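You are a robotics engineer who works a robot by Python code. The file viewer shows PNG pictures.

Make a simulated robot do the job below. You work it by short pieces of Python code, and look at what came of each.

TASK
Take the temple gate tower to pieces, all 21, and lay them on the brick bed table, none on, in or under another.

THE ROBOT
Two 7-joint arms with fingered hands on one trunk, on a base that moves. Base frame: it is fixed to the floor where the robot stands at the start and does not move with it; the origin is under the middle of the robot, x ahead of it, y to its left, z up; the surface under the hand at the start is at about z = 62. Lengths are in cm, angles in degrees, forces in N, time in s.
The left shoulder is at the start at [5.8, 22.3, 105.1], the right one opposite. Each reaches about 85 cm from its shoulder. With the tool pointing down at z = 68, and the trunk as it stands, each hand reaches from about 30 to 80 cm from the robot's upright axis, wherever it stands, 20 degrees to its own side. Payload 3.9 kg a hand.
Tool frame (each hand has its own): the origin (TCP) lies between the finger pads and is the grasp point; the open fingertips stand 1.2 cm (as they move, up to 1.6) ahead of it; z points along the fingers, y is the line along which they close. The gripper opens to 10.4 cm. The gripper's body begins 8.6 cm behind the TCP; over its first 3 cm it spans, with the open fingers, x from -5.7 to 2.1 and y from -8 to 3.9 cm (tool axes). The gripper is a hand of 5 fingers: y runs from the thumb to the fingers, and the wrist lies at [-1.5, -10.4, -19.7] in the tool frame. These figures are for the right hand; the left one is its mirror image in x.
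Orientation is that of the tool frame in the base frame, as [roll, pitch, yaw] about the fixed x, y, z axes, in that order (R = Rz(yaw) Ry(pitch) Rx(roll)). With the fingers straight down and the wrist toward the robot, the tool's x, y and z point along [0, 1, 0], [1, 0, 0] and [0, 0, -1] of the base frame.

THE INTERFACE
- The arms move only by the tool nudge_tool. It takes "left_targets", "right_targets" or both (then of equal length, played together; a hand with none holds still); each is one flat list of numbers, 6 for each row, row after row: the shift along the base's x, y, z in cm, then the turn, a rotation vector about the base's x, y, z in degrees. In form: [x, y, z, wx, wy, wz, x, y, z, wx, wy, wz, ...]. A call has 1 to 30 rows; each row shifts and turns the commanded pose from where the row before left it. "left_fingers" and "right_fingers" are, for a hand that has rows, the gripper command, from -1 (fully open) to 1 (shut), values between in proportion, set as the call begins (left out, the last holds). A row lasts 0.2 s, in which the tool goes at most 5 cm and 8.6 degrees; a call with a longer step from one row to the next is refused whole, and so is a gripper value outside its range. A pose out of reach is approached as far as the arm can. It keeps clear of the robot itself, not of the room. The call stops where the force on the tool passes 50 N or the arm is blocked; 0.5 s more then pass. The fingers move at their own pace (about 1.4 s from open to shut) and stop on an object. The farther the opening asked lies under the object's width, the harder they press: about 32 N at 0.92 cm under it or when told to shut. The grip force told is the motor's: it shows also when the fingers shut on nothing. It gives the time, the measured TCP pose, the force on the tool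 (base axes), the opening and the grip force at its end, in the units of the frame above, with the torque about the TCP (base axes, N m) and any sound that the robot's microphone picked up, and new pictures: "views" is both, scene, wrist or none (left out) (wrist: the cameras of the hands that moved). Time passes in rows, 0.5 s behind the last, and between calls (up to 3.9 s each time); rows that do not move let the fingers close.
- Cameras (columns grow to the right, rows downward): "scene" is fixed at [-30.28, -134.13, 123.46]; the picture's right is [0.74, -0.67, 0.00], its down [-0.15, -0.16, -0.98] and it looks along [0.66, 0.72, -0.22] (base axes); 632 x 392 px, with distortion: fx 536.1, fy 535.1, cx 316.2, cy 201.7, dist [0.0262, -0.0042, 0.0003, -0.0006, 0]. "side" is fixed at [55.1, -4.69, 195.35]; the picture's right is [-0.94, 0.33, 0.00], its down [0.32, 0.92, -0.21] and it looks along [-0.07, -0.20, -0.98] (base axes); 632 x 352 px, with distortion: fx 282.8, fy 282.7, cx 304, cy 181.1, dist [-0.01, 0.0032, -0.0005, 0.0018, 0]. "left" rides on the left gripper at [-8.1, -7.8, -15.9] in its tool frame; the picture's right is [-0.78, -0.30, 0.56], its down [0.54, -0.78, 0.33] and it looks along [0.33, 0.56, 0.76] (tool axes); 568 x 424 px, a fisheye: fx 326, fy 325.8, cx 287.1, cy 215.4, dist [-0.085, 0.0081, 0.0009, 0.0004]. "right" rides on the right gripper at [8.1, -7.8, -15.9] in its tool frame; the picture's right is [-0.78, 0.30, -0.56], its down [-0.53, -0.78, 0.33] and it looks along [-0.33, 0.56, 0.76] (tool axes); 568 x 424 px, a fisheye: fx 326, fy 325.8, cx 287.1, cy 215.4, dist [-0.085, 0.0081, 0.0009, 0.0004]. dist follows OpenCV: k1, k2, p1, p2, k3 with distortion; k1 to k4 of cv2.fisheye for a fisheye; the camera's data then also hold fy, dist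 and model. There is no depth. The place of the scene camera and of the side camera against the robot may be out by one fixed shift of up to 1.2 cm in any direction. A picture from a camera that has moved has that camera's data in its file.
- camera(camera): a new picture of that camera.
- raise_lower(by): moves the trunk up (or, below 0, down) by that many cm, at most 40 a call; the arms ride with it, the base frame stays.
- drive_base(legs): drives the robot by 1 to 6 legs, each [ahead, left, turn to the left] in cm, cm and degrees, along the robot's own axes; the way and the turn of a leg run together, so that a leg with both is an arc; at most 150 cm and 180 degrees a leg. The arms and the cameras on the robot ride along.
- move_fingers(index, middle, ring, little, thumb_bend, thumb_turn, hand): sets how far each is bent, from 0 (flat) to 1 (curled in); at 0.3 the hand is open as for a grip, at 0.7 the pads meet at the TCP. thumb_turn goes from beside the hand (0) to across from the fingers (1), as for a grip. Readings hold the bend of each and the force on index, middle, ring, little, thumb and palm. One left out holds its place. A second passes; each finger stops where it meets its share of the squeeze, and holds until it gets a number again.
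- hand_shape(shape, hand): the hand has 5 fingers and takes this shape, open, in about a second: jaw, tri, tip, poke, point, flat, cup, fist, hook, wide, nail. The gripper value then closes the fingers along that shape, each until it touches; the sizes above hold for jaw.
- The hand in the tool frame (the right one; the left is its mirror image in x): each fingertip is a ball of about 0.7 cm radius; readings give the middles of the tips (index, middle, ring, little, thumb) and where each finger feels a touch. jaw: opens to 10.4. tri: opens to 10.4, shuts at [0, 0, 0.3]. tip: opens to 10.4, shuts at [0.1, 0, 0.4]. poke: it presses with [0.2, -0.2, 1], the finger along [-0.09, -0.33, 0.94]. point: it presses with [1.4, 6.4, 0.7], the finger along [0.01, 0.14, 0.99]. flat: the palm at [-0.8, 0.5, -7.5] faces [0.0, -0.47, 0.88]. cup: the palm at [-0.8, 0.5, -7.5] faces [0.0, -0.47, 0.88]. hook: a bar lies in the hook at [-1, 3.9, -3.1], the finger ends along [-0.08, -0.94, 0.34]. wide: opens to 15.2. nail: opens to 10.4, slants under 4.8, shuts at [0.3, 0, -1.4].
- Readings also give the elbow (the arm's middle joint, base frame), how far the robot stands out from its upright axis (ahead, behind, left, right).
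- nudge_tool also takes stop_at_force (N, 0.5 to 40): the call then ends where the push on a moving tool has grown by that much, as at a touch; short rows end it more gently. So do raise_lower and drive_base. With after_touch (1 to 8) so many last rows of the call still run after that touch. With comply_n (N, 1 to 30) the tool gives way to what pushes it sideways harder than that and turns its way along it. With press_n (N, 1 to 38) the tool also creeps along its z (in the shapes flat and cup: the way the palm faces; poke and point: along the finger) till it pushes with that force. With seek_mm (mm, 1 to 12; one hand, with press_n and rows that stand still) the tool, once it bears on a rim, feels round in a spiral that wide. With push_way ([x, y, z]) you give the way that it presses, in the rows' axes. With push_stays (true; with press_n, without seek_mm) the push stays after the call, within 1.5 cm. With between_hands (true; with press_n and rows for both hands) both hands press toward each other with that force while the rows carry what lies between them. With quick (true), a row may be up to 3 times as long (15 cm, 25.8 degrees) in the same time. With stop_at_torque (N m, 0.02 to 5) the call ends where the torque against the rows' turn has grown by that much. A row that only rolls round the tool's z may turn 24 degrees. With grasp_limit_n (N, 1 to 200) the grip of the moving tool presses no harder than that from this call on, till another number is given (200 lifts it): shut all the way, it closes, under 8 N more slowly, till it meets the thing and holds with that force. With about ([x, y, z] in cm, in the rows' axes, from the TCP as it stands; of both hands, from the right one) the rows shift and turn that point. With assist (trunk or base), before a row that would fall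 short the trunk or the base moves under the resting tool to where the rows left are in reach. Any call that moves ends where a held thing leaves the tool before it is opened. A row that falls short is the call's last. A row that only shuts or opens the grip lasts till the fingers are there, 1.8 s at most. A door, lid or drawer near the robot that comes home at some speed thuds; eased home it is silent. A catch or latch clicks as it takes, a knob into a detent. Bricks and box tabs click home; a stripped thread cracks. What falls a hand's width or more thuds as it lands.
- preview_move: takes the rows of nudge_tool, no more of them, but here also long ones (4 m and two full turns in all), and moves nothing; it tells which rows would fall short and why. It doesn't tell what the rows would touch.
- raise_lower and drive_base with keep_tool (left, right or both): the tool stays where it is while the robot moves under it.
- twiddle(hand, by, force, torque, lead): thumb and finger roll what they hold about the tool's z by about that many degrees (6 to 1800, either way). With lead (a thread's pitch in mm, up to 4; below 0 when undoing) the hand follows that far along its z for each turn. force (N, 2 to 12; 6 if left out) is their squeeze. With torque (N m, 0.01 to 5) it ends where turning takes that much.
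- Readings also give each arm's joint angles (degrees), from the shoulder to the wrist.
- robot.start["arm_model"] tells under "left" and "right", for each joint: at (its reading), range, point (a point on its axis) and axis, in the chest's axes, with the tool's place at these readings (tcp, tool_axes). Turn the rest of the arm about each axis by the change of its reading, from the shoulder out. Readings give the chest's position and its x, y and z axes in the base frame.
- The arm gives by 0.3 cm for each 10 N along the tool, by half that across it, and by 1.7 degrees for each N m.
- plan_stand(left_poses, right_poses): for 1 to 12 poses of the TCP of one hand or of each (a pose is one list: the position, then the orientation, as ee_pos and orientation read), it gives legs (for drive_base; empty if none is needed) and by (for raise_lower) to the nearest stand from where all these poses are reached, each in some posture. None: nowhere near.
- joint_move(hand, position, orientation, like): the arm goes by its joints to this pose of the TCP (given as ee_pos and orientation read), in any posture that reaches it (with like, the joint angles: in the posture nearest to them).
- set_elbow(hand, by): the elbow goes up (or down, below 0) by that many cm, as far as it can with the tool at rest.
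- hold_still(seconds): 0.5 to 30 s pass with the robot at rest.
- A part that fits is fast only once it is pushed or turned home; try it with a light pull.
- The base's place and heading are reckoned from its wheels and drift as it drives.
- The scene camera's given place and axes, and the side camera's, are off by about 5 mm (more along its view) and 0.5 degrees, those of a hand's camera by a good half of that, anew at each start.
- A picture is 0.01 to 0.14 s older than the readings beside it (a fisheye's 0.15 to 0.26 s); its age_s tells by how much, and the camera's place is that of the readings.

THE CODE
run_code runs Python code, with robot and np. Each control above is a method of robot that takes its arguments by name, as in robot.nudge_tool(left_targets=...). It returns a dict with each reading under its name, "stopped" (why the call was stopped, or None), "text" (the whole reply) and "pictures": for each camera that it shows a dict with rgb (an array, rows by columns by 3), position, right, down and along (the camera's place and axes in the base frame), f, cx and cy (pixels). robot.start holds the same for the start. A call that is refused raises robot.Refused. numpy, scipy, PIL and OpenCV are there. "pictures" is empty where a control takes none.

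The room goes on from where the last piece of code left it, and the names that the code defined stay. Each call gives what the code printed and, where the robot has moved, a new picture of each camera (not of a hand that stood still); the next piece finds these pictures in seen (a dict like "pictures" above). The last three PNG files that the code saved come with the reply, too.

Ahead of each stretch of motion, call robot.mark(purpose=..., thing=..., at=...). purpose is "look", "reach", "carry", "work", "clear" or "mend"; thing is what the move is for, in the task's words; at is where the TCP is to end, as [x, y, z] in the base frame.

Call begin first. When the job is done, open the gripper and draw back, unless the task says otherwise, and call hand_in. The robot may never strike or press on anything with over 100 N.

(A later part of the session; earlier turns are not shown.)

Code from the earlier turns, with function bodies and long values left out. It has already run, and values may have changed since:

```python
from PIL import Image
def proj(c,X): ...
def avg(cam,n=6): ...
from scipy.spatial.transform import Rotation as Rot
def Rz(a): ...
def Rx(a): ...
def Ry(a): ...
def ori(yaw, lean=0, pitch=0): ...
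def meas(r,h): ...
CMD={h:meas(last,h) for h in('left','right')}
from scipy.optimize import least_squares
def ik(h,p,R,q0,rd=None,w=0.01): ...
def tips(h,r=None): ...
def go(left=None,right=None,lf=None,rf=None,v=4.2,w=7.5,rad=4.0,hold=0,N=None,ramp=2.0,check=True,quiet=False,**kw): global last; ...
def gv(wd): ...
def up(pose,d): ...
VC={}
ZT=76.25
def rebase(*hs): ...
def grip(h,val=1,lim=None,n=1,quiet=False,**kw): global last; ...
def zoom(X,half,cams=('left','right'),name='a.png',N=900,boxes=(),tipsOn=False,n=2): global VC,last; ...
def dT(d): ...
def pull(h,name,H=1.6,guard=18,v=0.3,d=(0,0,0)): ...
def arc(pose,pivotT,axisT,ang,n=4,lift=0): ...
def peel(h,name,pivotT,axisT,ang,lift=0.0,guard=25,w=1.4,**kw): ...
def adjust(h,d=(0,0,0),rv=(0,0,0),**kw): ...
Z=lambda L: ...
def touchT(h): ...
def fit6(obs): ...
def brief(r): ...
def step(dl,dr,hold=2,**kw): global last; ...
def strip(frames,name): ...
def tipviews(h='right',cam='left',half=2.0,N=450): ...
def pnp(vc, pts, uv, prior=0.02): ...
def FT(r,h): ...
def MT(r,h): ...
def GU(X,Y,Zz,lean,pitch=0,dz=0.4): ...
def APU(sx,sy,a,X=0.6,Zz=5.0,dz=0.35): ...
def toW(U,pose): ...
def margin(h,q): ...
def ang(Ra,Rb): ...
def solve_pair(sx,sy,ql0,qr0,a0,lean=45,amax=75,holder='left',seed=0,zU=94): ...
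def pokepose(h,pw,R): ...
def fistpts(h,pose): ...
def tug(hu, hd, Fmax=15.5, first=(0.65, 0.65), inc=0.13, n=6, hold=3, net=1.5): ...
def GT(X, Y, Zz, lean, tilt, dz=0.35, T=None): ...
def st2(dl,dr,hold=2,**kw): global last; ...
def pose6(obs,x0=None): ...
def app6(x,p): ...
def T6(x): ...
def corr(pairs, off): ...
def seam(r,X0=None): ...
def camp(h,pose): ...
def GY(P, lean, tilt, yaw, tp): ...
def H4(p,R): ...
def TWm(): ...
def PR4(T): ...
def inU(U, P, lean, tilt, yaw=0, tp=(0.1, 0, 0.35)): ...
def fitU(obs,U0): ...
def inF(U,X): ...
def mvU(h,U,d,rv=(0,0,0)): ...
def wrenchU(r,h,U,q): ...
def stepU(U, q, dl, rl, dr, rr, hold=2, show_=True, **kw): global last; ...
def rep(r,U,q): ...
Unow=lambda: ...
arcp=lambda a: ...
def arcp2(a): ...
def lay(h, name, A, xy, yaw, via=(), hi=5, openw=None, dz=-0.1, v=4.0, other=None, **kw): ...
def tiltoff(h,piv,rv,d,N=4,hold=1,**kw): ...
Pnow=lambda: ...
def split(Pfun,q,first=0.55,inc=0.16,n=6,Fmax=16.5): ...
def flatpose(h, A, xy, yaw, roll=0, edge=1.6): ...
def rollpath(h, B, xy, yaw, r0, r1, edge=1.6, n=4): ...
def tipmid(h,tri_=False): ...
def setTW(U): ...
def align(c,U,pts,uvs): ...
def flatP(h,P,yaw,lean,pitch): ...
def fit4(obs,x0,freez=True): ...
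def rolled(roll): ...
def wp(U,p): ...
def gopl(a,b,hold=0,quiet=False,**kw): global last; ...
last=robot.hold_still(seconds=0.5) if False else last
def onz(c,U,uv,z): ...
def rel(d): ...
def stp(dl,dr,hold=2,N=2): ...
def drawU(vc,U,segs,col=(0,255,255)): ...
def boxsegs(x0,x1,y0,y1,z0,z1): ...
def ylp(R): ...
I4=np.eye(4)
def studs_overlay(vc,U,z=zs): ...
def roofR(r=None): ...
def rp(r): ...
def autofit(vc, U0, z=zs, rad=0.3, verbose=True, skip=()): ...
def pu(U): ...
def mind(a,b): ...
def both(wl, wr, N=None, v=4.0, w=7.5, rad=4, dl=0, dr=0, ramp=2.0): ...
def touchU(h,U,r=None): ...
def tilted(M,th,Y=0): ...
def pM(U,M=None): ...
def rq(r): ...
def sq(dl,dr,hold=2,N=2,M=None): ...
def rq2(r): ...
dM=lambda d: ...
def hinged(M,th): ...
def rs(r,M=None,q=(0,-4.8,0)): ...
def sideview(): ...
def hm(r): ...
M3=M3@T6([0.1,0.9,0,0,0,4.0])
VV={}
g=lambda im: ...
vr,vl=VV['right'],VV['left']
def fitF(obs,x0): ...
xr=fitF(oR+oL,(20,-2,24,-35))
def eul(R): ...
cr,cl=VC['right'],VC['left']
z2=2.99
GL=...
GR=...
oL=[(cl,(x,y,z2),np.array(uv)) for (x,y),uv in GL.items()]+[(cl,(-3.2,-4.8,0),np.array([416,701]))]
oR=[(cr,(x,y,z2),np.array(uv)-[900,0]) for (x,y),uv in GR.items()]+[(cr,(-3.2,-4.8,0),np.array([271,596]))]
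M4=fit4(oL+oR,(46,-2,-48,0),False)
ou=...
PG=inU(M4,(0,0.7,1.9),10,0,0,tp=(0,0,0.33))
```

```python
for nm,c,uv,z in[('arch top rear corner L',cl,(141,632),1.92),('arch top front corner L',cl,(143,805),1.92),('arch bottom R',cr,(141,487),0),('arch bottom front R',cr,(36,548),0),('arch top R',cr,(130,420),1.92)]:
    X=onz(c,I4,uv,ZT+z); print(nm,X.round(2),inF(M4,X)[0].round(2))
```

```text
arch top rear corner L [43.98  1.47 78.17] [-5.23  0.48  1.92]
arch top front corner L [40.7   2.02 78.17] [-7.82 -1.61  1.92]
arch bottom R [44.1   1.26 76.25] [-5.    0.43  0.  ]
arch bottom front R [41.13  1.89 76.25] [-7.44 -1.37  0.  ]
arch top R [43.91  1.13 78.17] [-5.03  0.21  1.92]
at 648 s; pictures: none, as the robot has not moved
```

```python
rebase()
PG=inU(M4,(0.2,0.9,2.1),4,0,0,tp=(0,0,0.33))
PRh=flatP('right',wp(M4,(0.0,-2.85,4.15)),42,2,-10)
a,b,ok=both([up(PG,3.0)],[up(CMD['right'],3.3),up(PRh,0.8),PRh],v=1.5,w=4,rad=1.5)
if ok:
    robot.mark(purpose='reach',thing='blue brick',at=[float(x) for x in PG[0]])
    r=gopl(a,b,hold=1,left_fingers=gv(7.2))
    print(inF(M4,tips('left'))[[0,4]].round(2).tolist(),inF(M4,tips('right'))[:4].round(2).tolist())
    zoom(wp(M4,(0,-0.5,2.0)),6.5,cams=('left','right'),name='a.png',N=900,n=3,tipsOn=True)
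    Image.fromarray(np.hstack([studs_overlay(VC['left'],M4,z2),studs_overlay(VC['right'],M4,z2)])).save('a.png')
```

```text
rows 8 cam gap 12.8 every row is in reach
left fingertips at the last pose, as now bent (base frame): [[47.8, -2.6, 81.4], [48.5, -1.1, 86.6], [49.5, 0.2, 87.2], [50.3, 1.1, 87.8], [47.5, -1.7, 81.4]]
right fingertips at the last pose, as now bent (base frame): [[42.7, -3.5, 80.9], [44.9, -4.5, 80.4], [45.8, -6.5, 81.0
L p [47.72 -2.2  81.84] T [-1.87 16.02  5.59] err [-0.19  0.11  0.16] [-0.3 -0.1 -0.1] F [0.5, -0.7, -0.2] M [-0.01, -0.03, 0.0] w 7.49 g 0.0 ff [0.0, 0.0, 0.0, 0.0, 0.1, 0.0]
R p [ 36.23 -10.9   80.33] T [-12.17   5.93   4.08] err [0.02 0.15 0.04] [ 0.1 -0.2  0. ] F [0.3, 0.8, -0.1] M [0.01, -0.01, 0.0] w 9.6 g 0.0 ff [0.1, 0.1, 0.0, 0.0, 0.1, 0.1]
[[4.29, 0.84, 5.13], [-4.42, 0.76, 5.32]] [[-2.27, -3.67, 4.8], [-0.11, -2.75, 4.26], [1.99, -3.44, 4.85], [4.27, -5.5, 6.58]]
at 650 s; pictures: scene, right, left, side, a.png
```

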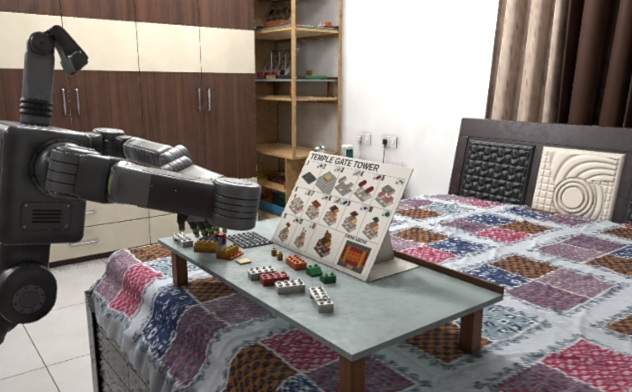

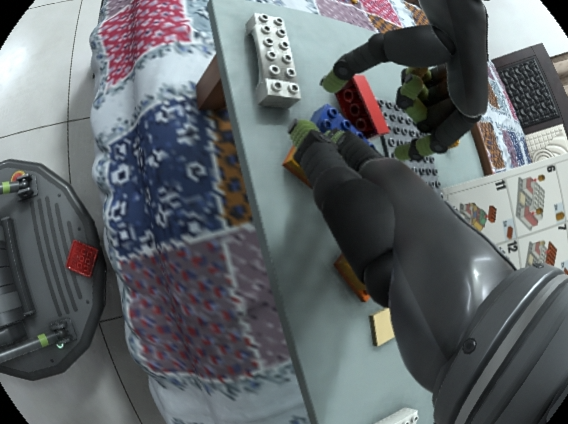

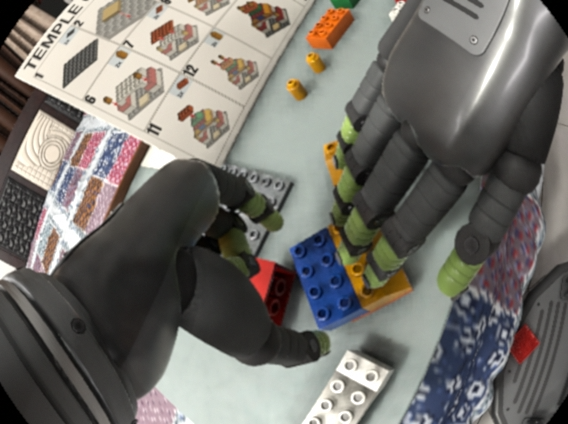

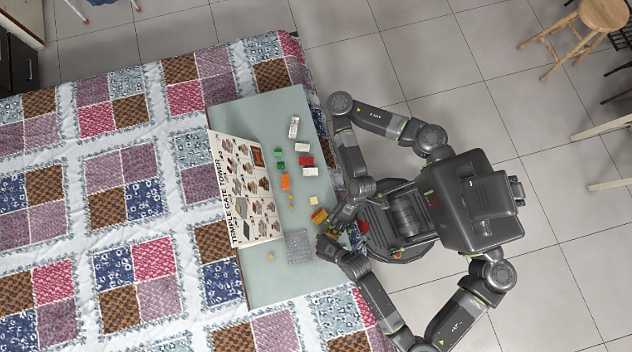

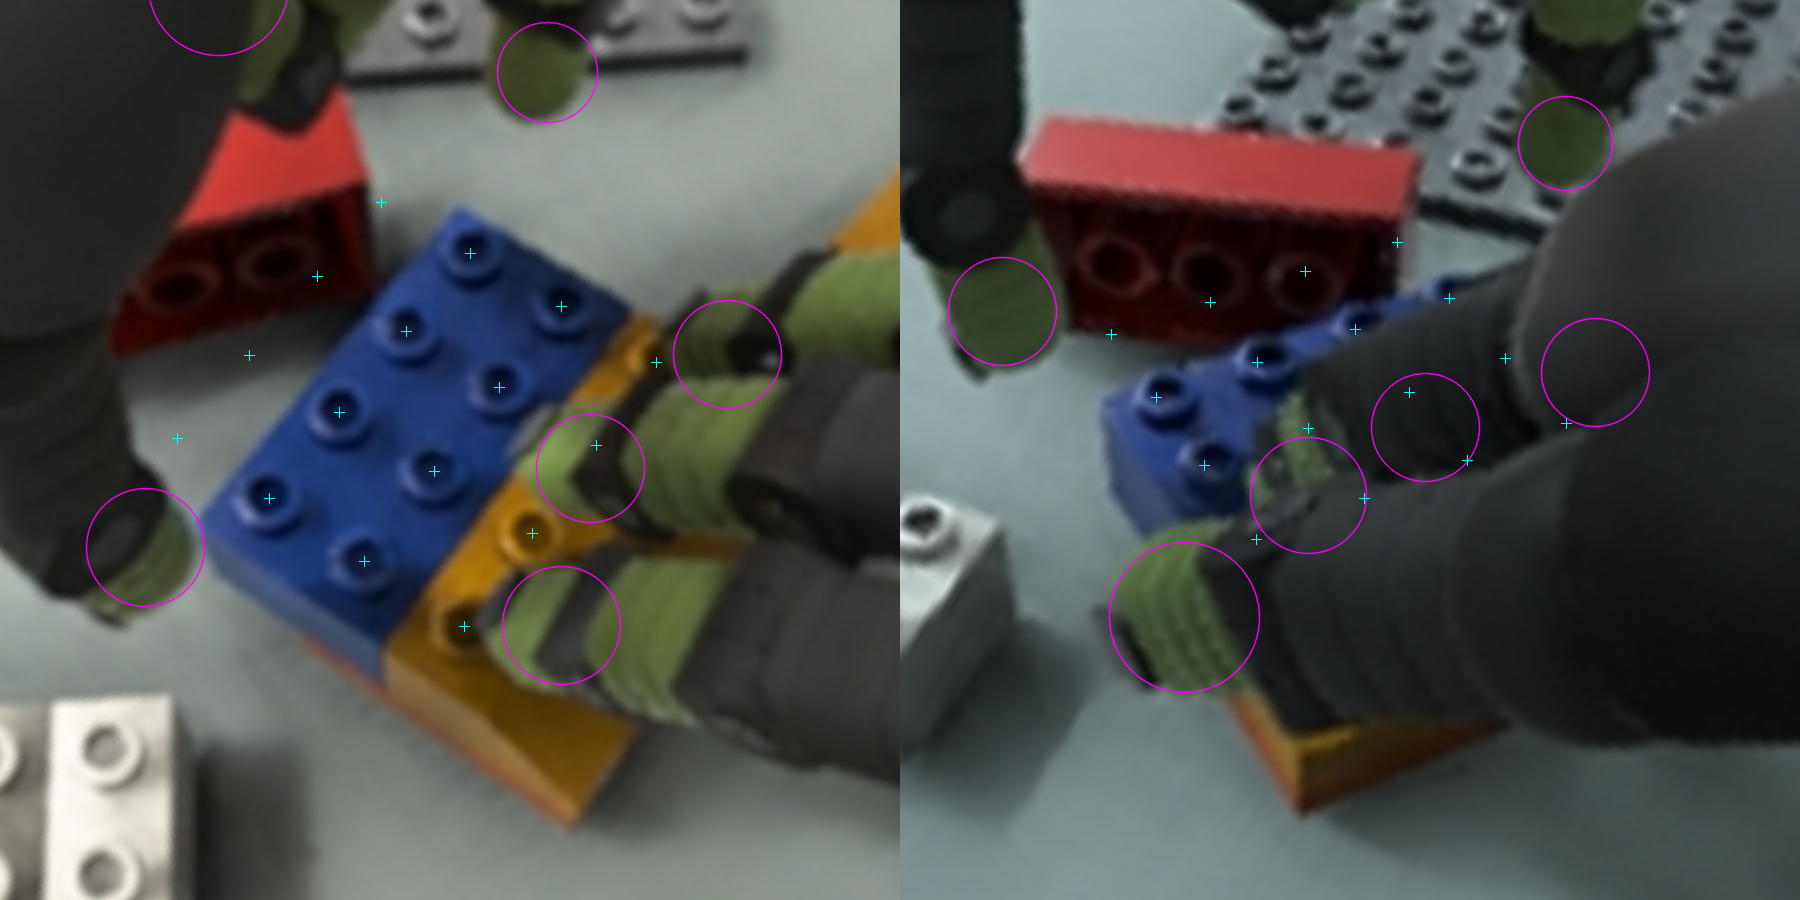

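```python
print(PG, ylp(PG[1])); print(CMD['left'][0],ylp(CMD['left'][1]),CMD['right'][0],ylp(CMD['right'][1]))
zoom(wp(M4,(0,-1,2)),8,cams=('left','right'),name='a.png',N=900,tipsOn=True)
zoom(np.array([54,-18,77.]),36,cams=('side',),name='b.png',N=1000)
c=avg('scene',2); Image.fromarray(c['rgb']).resize((1264,784),Image.LANCZOS).save('c.png')
```

```text
(array([47.91, -2.31, 78.68]), array([[ 0.75,  0.66, -0.05],
       [ 0.66, -0.75, -0.05],
       [-0.07,  0.  , -1.  ]])) [-48.5   4.   -0. ]
[47.91 -2.31 81.68] [-48.5   4.   -0. ] [ 36.21 -11.05  80.29] [ 42.   2. -10.]
at 650 s; pictures: a.png, b.png, c.png
```

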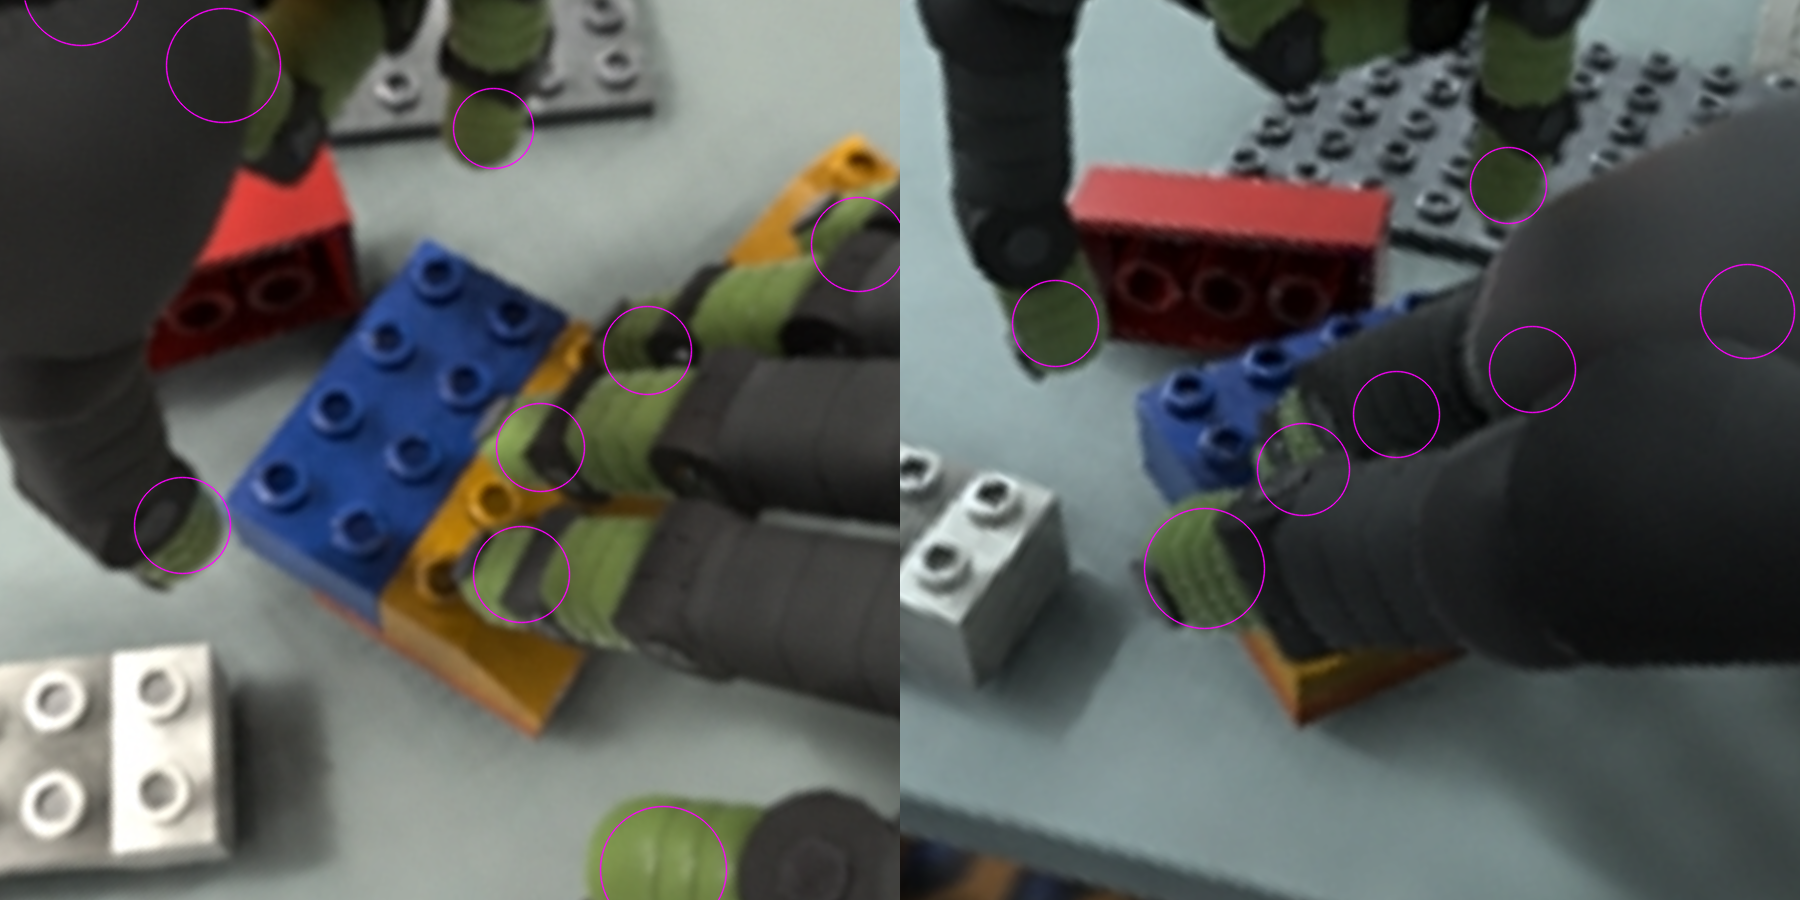

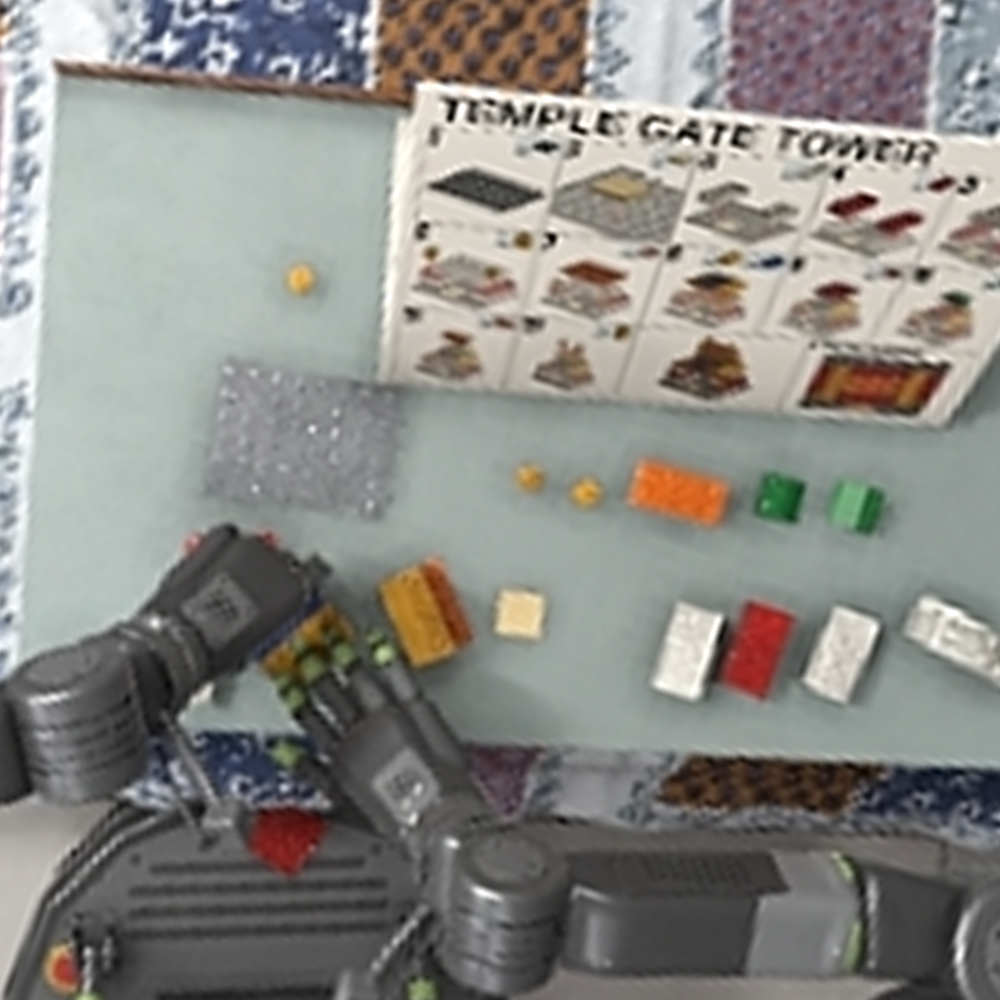

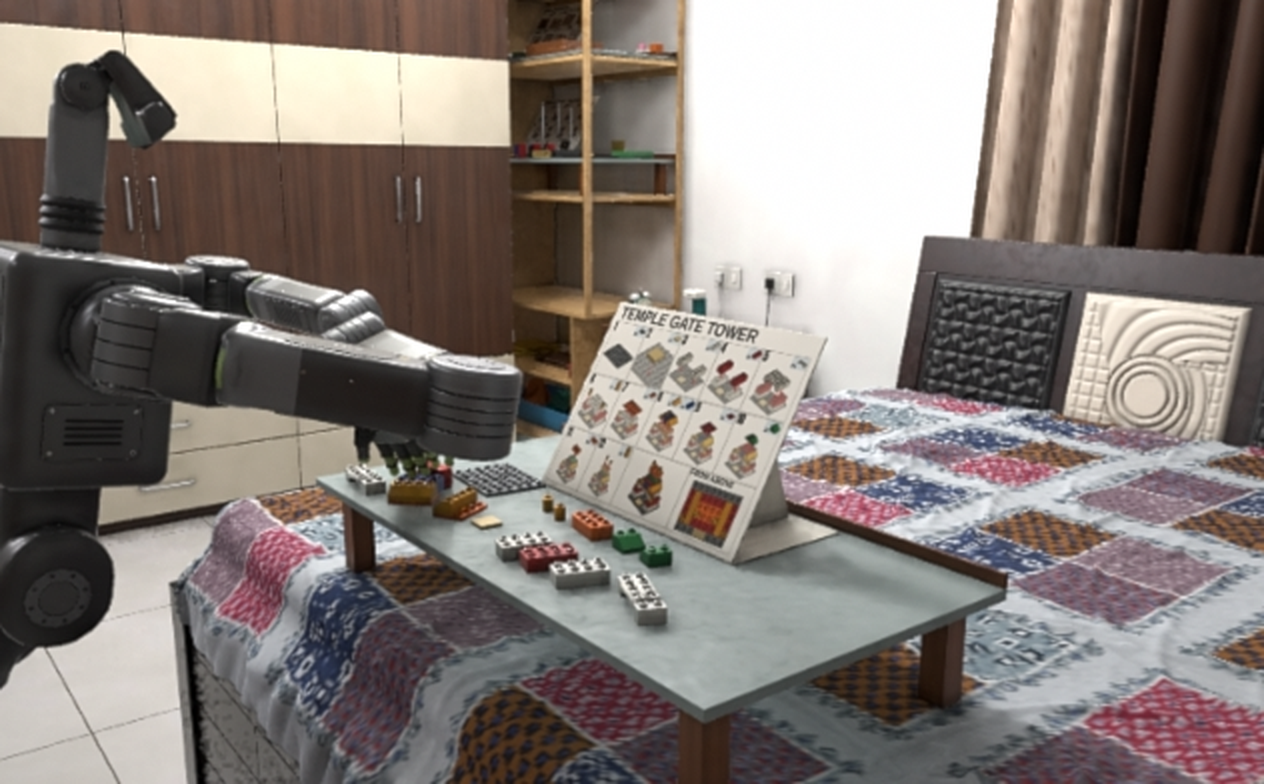

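```python
robot.mark(purpose='reach',thing='blue brick of the roof',at=[float(x) for x in PG[0]])
PR_=(CMD['right'][0]+M4[:3,:3]@np.array([0.1,0.0,-1.15]),CMD['right'][1])
r=go(left=[PG],right=[PR_],N=5,hold=2,quiet=True)
rs(r,M4,(0,0,0.64)); print(touchU('left',M4,r))
zoom(wp(M4,(0,-1,2)),6,cams=('left','right'),name='a.png',N=900,tipsOn=True)
```

```text
t 651.8   | L [ 0.   0.1 -0.3] [-1. -2. -1.] [0.0, 0.0, 0.1, 0.0, 0.0] | R [-0.5  0.9 -4.7] [ 5. -4.  0.] [0.1, 6.1, 0.1, 0.0, 0.0]
    Ltips [[4.27, 0.95, 2.03], [-0.39, 2.15, 7.11], [-4.45, 0.86, 2.25]] Rtips [[-2.16, -3.76, 3.91], [0.08, -2.59, 3.51], [-5.22, -7.27, 6.61]] Rtouch [None, [-0.06, -2.59, 3.2], None, None]
[]
at 652 s; pictures: scene, right, left, side, a.png
```

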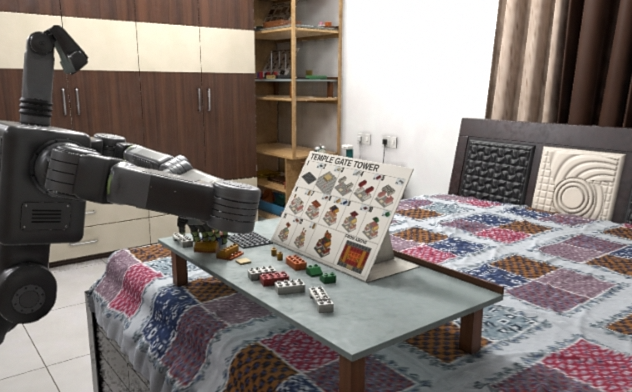

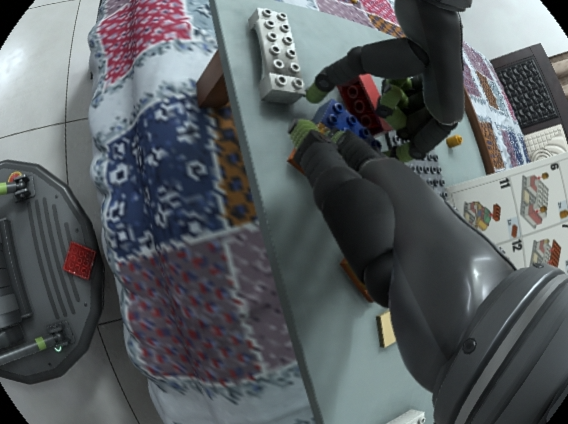

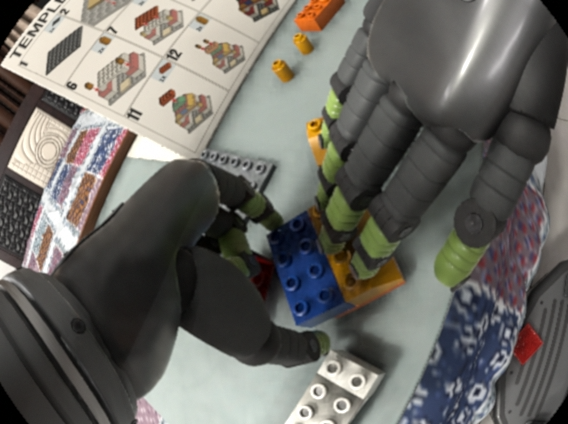

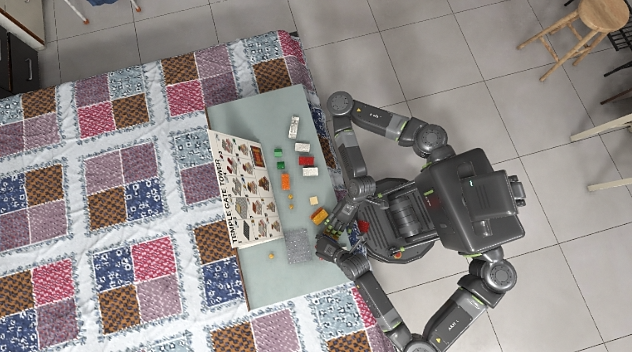

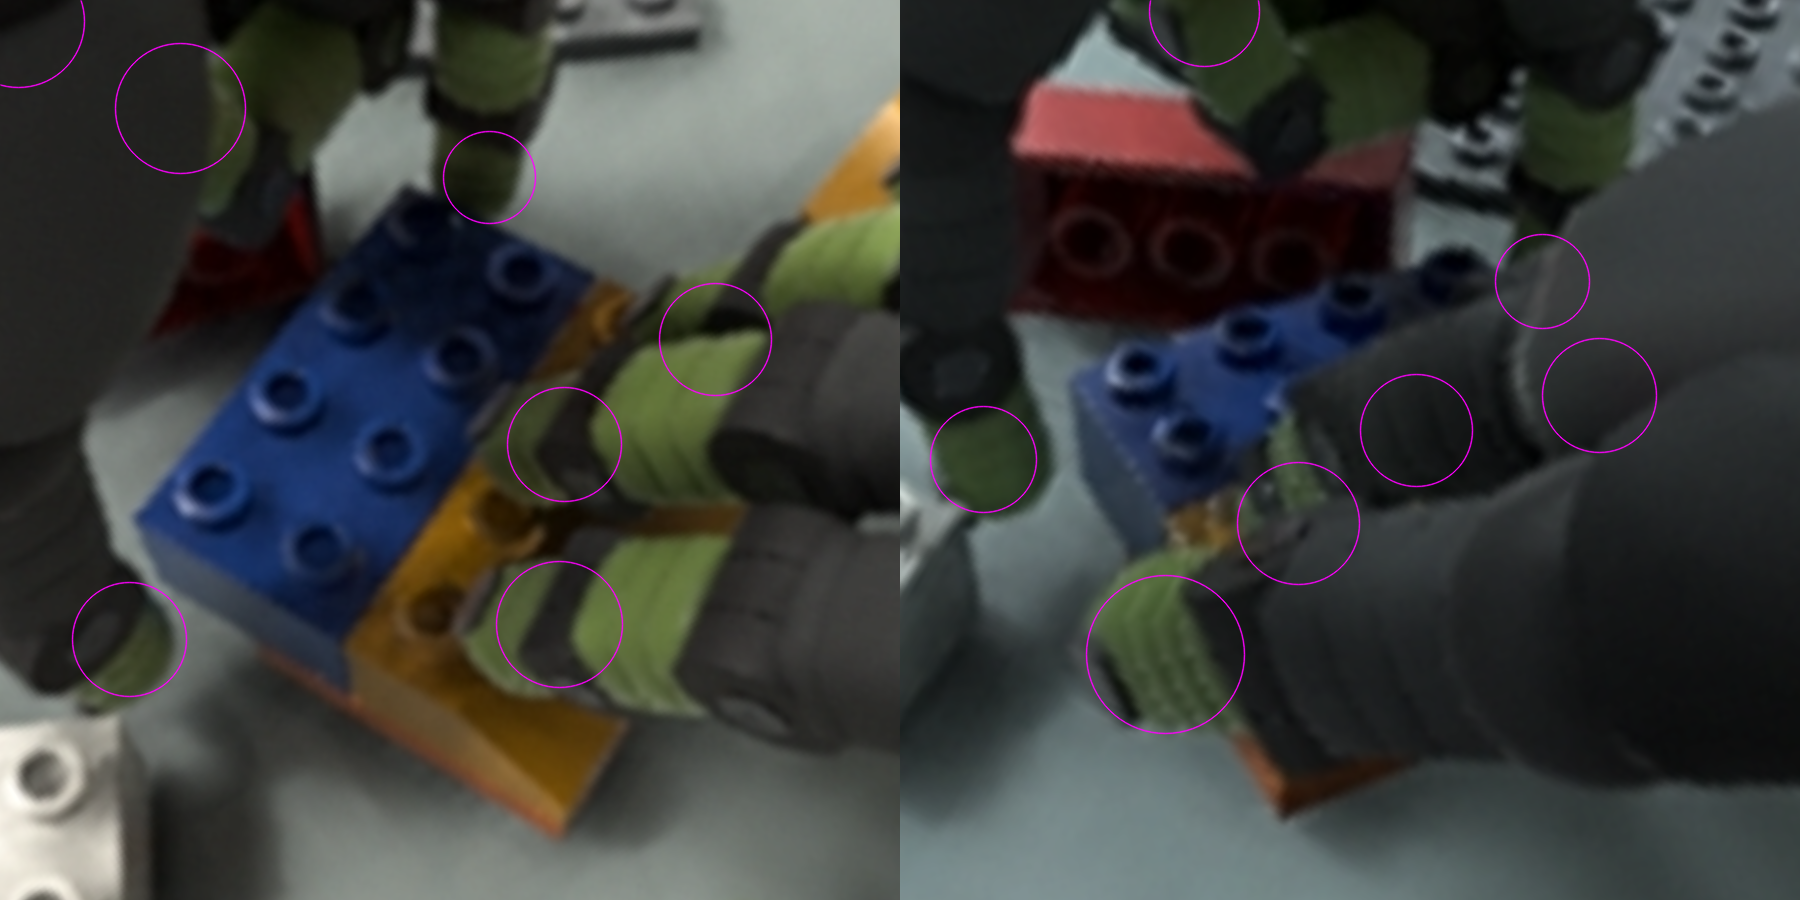

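```python
robot.mark(purpose='work',thing='blue brick of the roof',at=[float(x) for x in PG[0]])
r=go(left=[(CMD['left'][0]+M4[:3,:3]@np.array([0.05,0,-0.2]),CMD['left'][1])],right=[(CMD['right'][0]+M4[:3,:3]@np.array([0,-0.35,-0.65]),CMD['right'][1])],N=2,hold=3,quiet=True,check=False,lf=1,grasp_limit_n=7)
rs(r,M4,(0,0,0.64)); print(touchU('left',M4,r), r['left_grip_width'],r['right_grip_width'])
zoom(wp(M4,(0,-1,2)),6,cams=('left','right'),name='a.png',N=900,tipsOn=True)
```

```text
t 653.4   | L [0.3 0.4 0.1] [-0. -5. -3.] [6.5, 0.0, 0.0, 0.0, 7.2] | R [ -1.1  -0.1 -10.7] [22. -4.  1.] [0.1, 13.7, 0.0, 0.1, 0.0]
    Ltips [[3.59, 0.85, 1.78], [-0.37, 2.04, 7.41], [-3.75, 0.78, 1.88]] Rtips [[-2.23, -3.76, 3.64], [-0.1, -2.63, 3.35], [-5.3, -7.33, 6.23]] Rtouch [None, [-0.15, -2.5, 3.03], None, None]
[[3.18, 0.81, 1.75], None, None, None, [-3.07, 0.86, 1.86]] 5.81 9.6
at 653 s; pictures: scene, right, left, side, a.png
```

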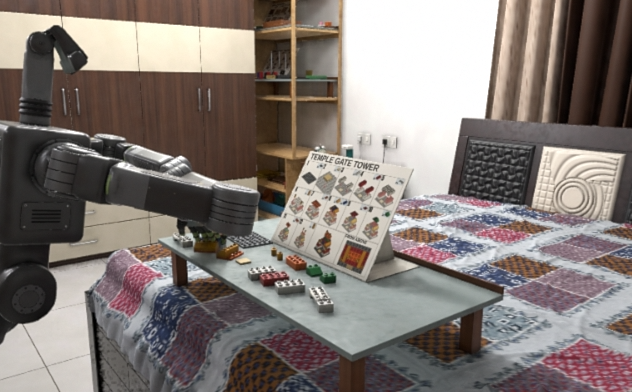

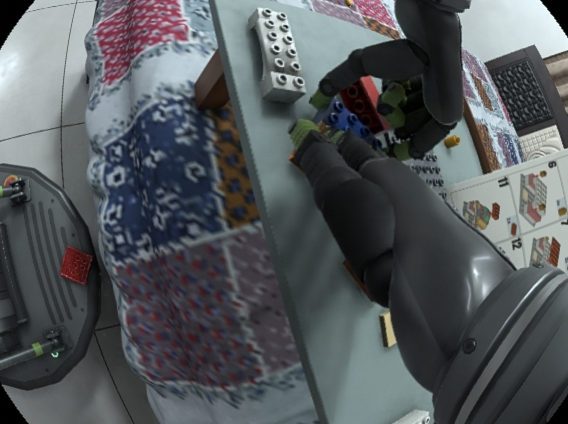

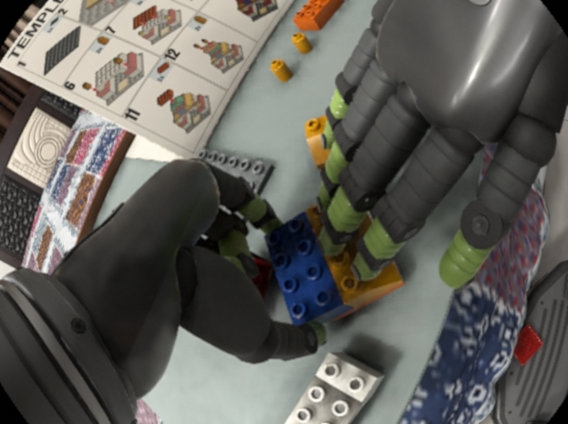

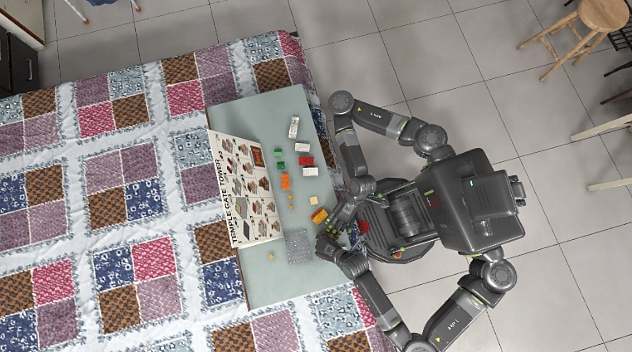

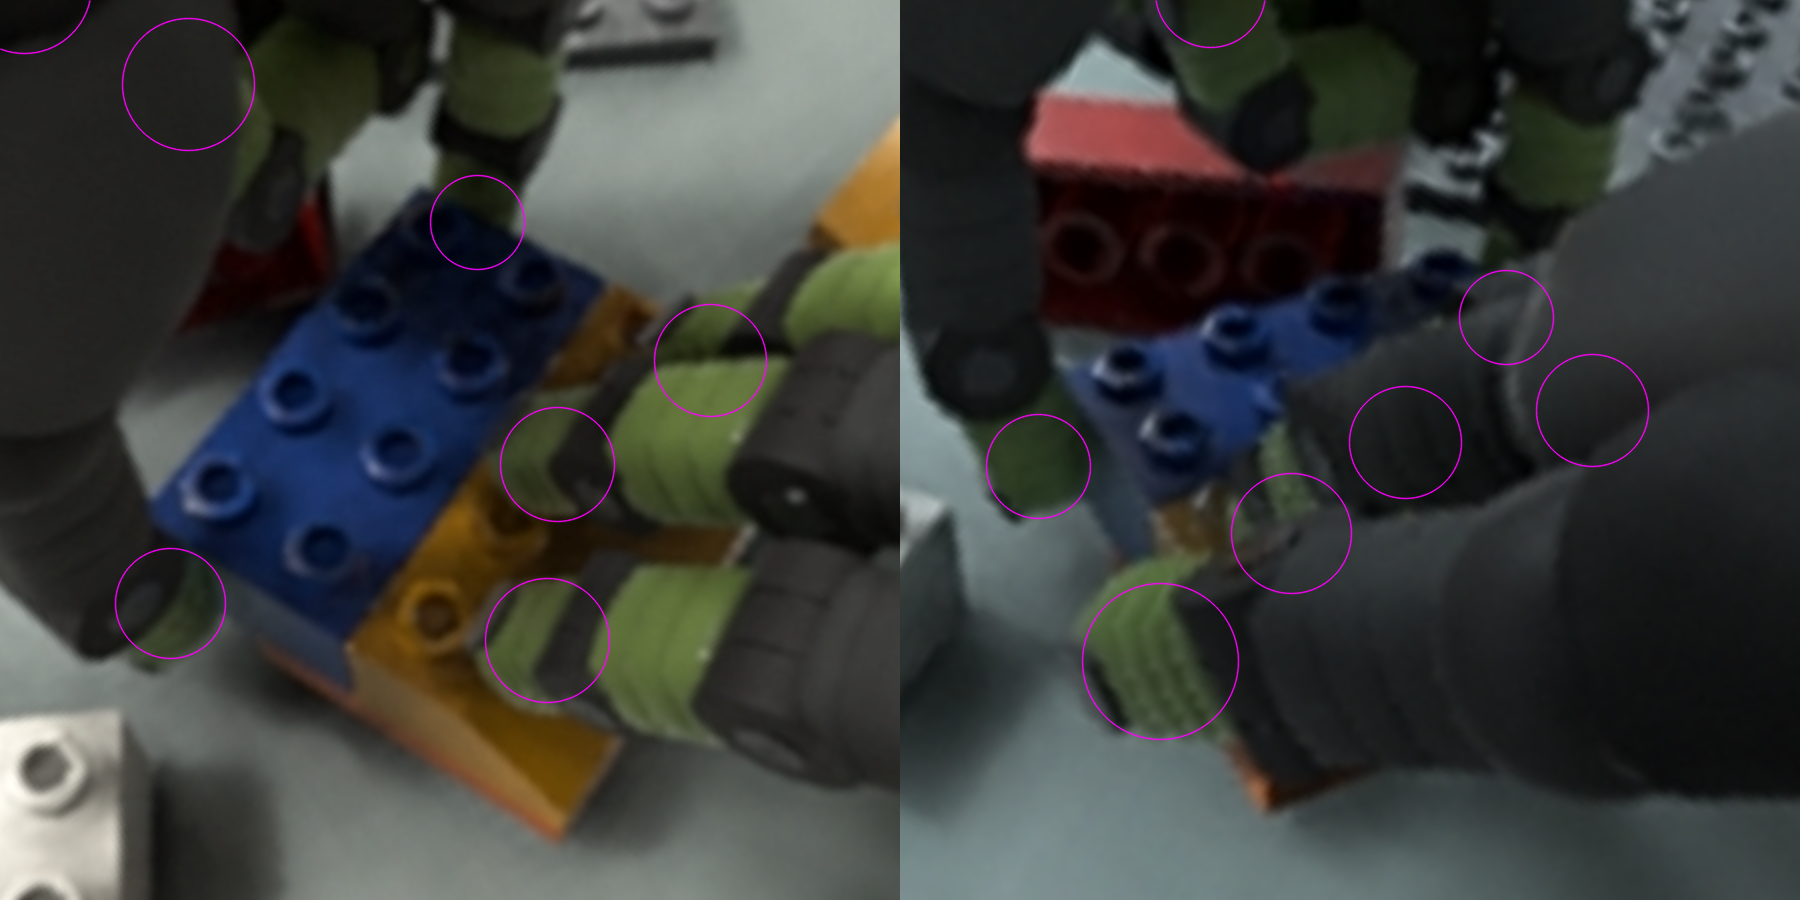

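```python
def arcP(P0,M,piv,c,th,thh,extra=(0,0,0)):
    # contact point c (in M) goes round the X axis through piv by th deg; the hand turns by thh about the contact
    c=np.array(c,float); piv=np.array(piv,float)
    c1=piv+Rx(th)@(c-piv)+np.array(extra,float)
    Rw=M[:3,:3]@Rx(thh)@M[:3,:3].T
    return (wp(M,c1)+Rw@(P0[0]-wp(M,c)),Rw@P0[1])
print(Rx(10)@np.array([0,1,0]))
grip('left',1,lim=17,quiet=True); rs(last,M4,(0,0,0.64))
L0=CMD['left']; cB=(0,0.83,1.8); Hb0=H4(*meas(last,'left'))
wl=[arcP(L0,M4,(0,0,0.64),cB,-a,-a*0.8,(0,0,-0.15)) for a in(8,16,22)]
r=go(left=wl,N=8,hold=2,rad=0.01,quiet=True)
rs(r,M4,(0,0,0.64)); print(touchU('left',M4,r), r['left_grip_width'])
zoom(wp(M4,(0,-1,2)),6,cams=('left','right'),name='a.png',N=900,tipsOn=True)
```

```text
[0.   0.98 0.17]
t 654.1   | L [ 0.7  0.7 -0.1] [-4. -3. -2.] [15.4, 0.1, 0.0, 0.1, 16.6] | R [ -1.7  -1.3 -11.4] [40. -6. -5.] [0.1, 32.0, 0.1, 0.1, 0.1]
    Ltips [[3.59, 0.86, 1.76], [-0.3, 2.1, 7.97], [-3.62, 0.93, 1.83]] Rtips [[-2.22, -3.76, 3.7], [-0.04, -2.86, 3.09], [-5.3, -7.34, 6.28]] Rtouch [None, [0.01, -2.49, 2.94], None, None]
t 656.3 pop  | L [ 0.7  4.  -2.2] [-11.  -0.   2.] [16.4, 0.1, 0.0, 0.0, 16.9] | R [ -1.4   0.1 -10.4] [27. -3. -1.] [0.0, 35.0, 0.0, 0.0, 0.0]
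    Ltips [[3.65, 0.92, 1.58], [-0.05, 4.22, 7.05], [-3.51, 1.0, 1.69]] Rtips [[-2.08, -3.97, 3.6], [0.14, -3.02, 3.04], [-5.16, -7.53, 6.19]] Rtouch [None, [0.12, -2.59, 2.97], None, None]
[[3.32, 0.98, 1.6], None, None, None, [-3.08, 1.03, 1.66]] 5.73
at 656 s; pictures: scene, left, side, a.png
```

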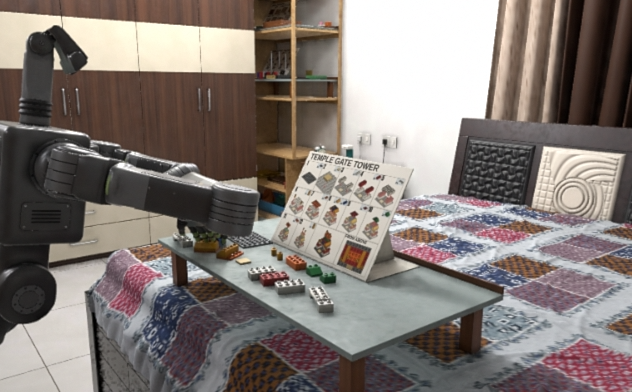

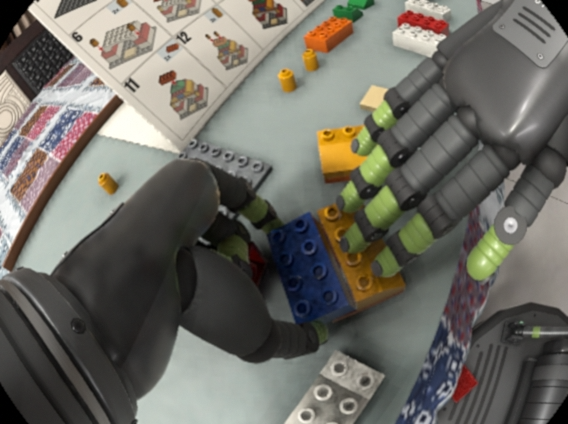

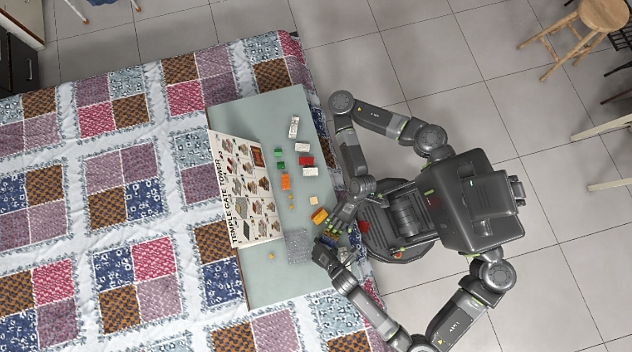

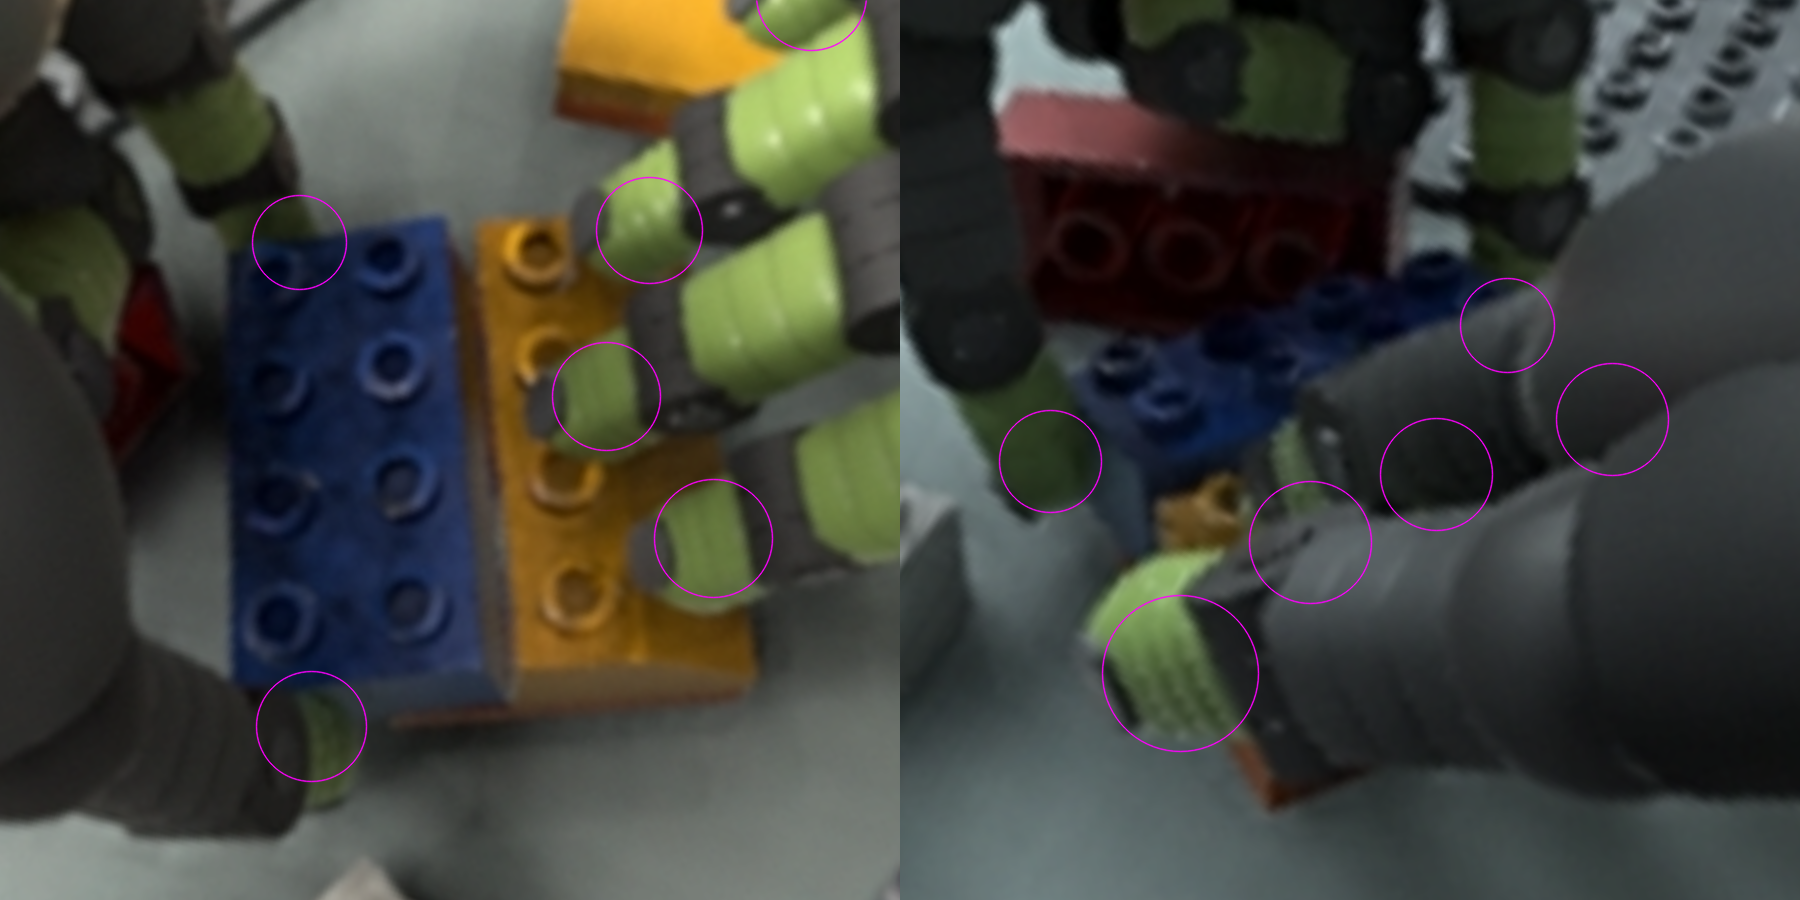

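```python
r=go(left=[(CMD['left'][0]+M4[:3,:3]@np.array([0,0.15,-0.42]),CMD['left'][1])],N=3,hold=2,quiet=True)
rs(r,M4,(0,0,0.64)); print(touchU('left',M4,r), r['left_grip_width'])
zoom(wp(M4,(0,-1,2)),6,cams=('left','right'),name='a.png',N=900,tipsOn=True)
```

```text
t 657.8   | L [ 1.5  1.2 -6. ] [-17.   3.   5.] [15.9, 0.6, 3.2, 0.0, 17.7] | R [ -2.1   0.3 -10.8] [ 27.  -5. -11.] [0.0, 43.1, 0.0, 0.0, 0.1]
    Ltips [[3.58, 1.45, 1.25], [-0.16, 4.61, 6.78], [-3.73, 1.42, 1.37]] Rtips [[-2.12, -3.99, 3.59], [0.1, -3.04, 3.04], [-5.2, -7.56, 6.18]] Rtouch [None, [0.05, -2.66, 3.0], None, None]
[[3.23, 1.5, 1.28], [2.4, 3.76, 3.27], [1.03, 5.86, 3.96], None, [-3.25, 1.46, 1.4]] 5.7
at 658 s; pictures: scene, side, a.png
```

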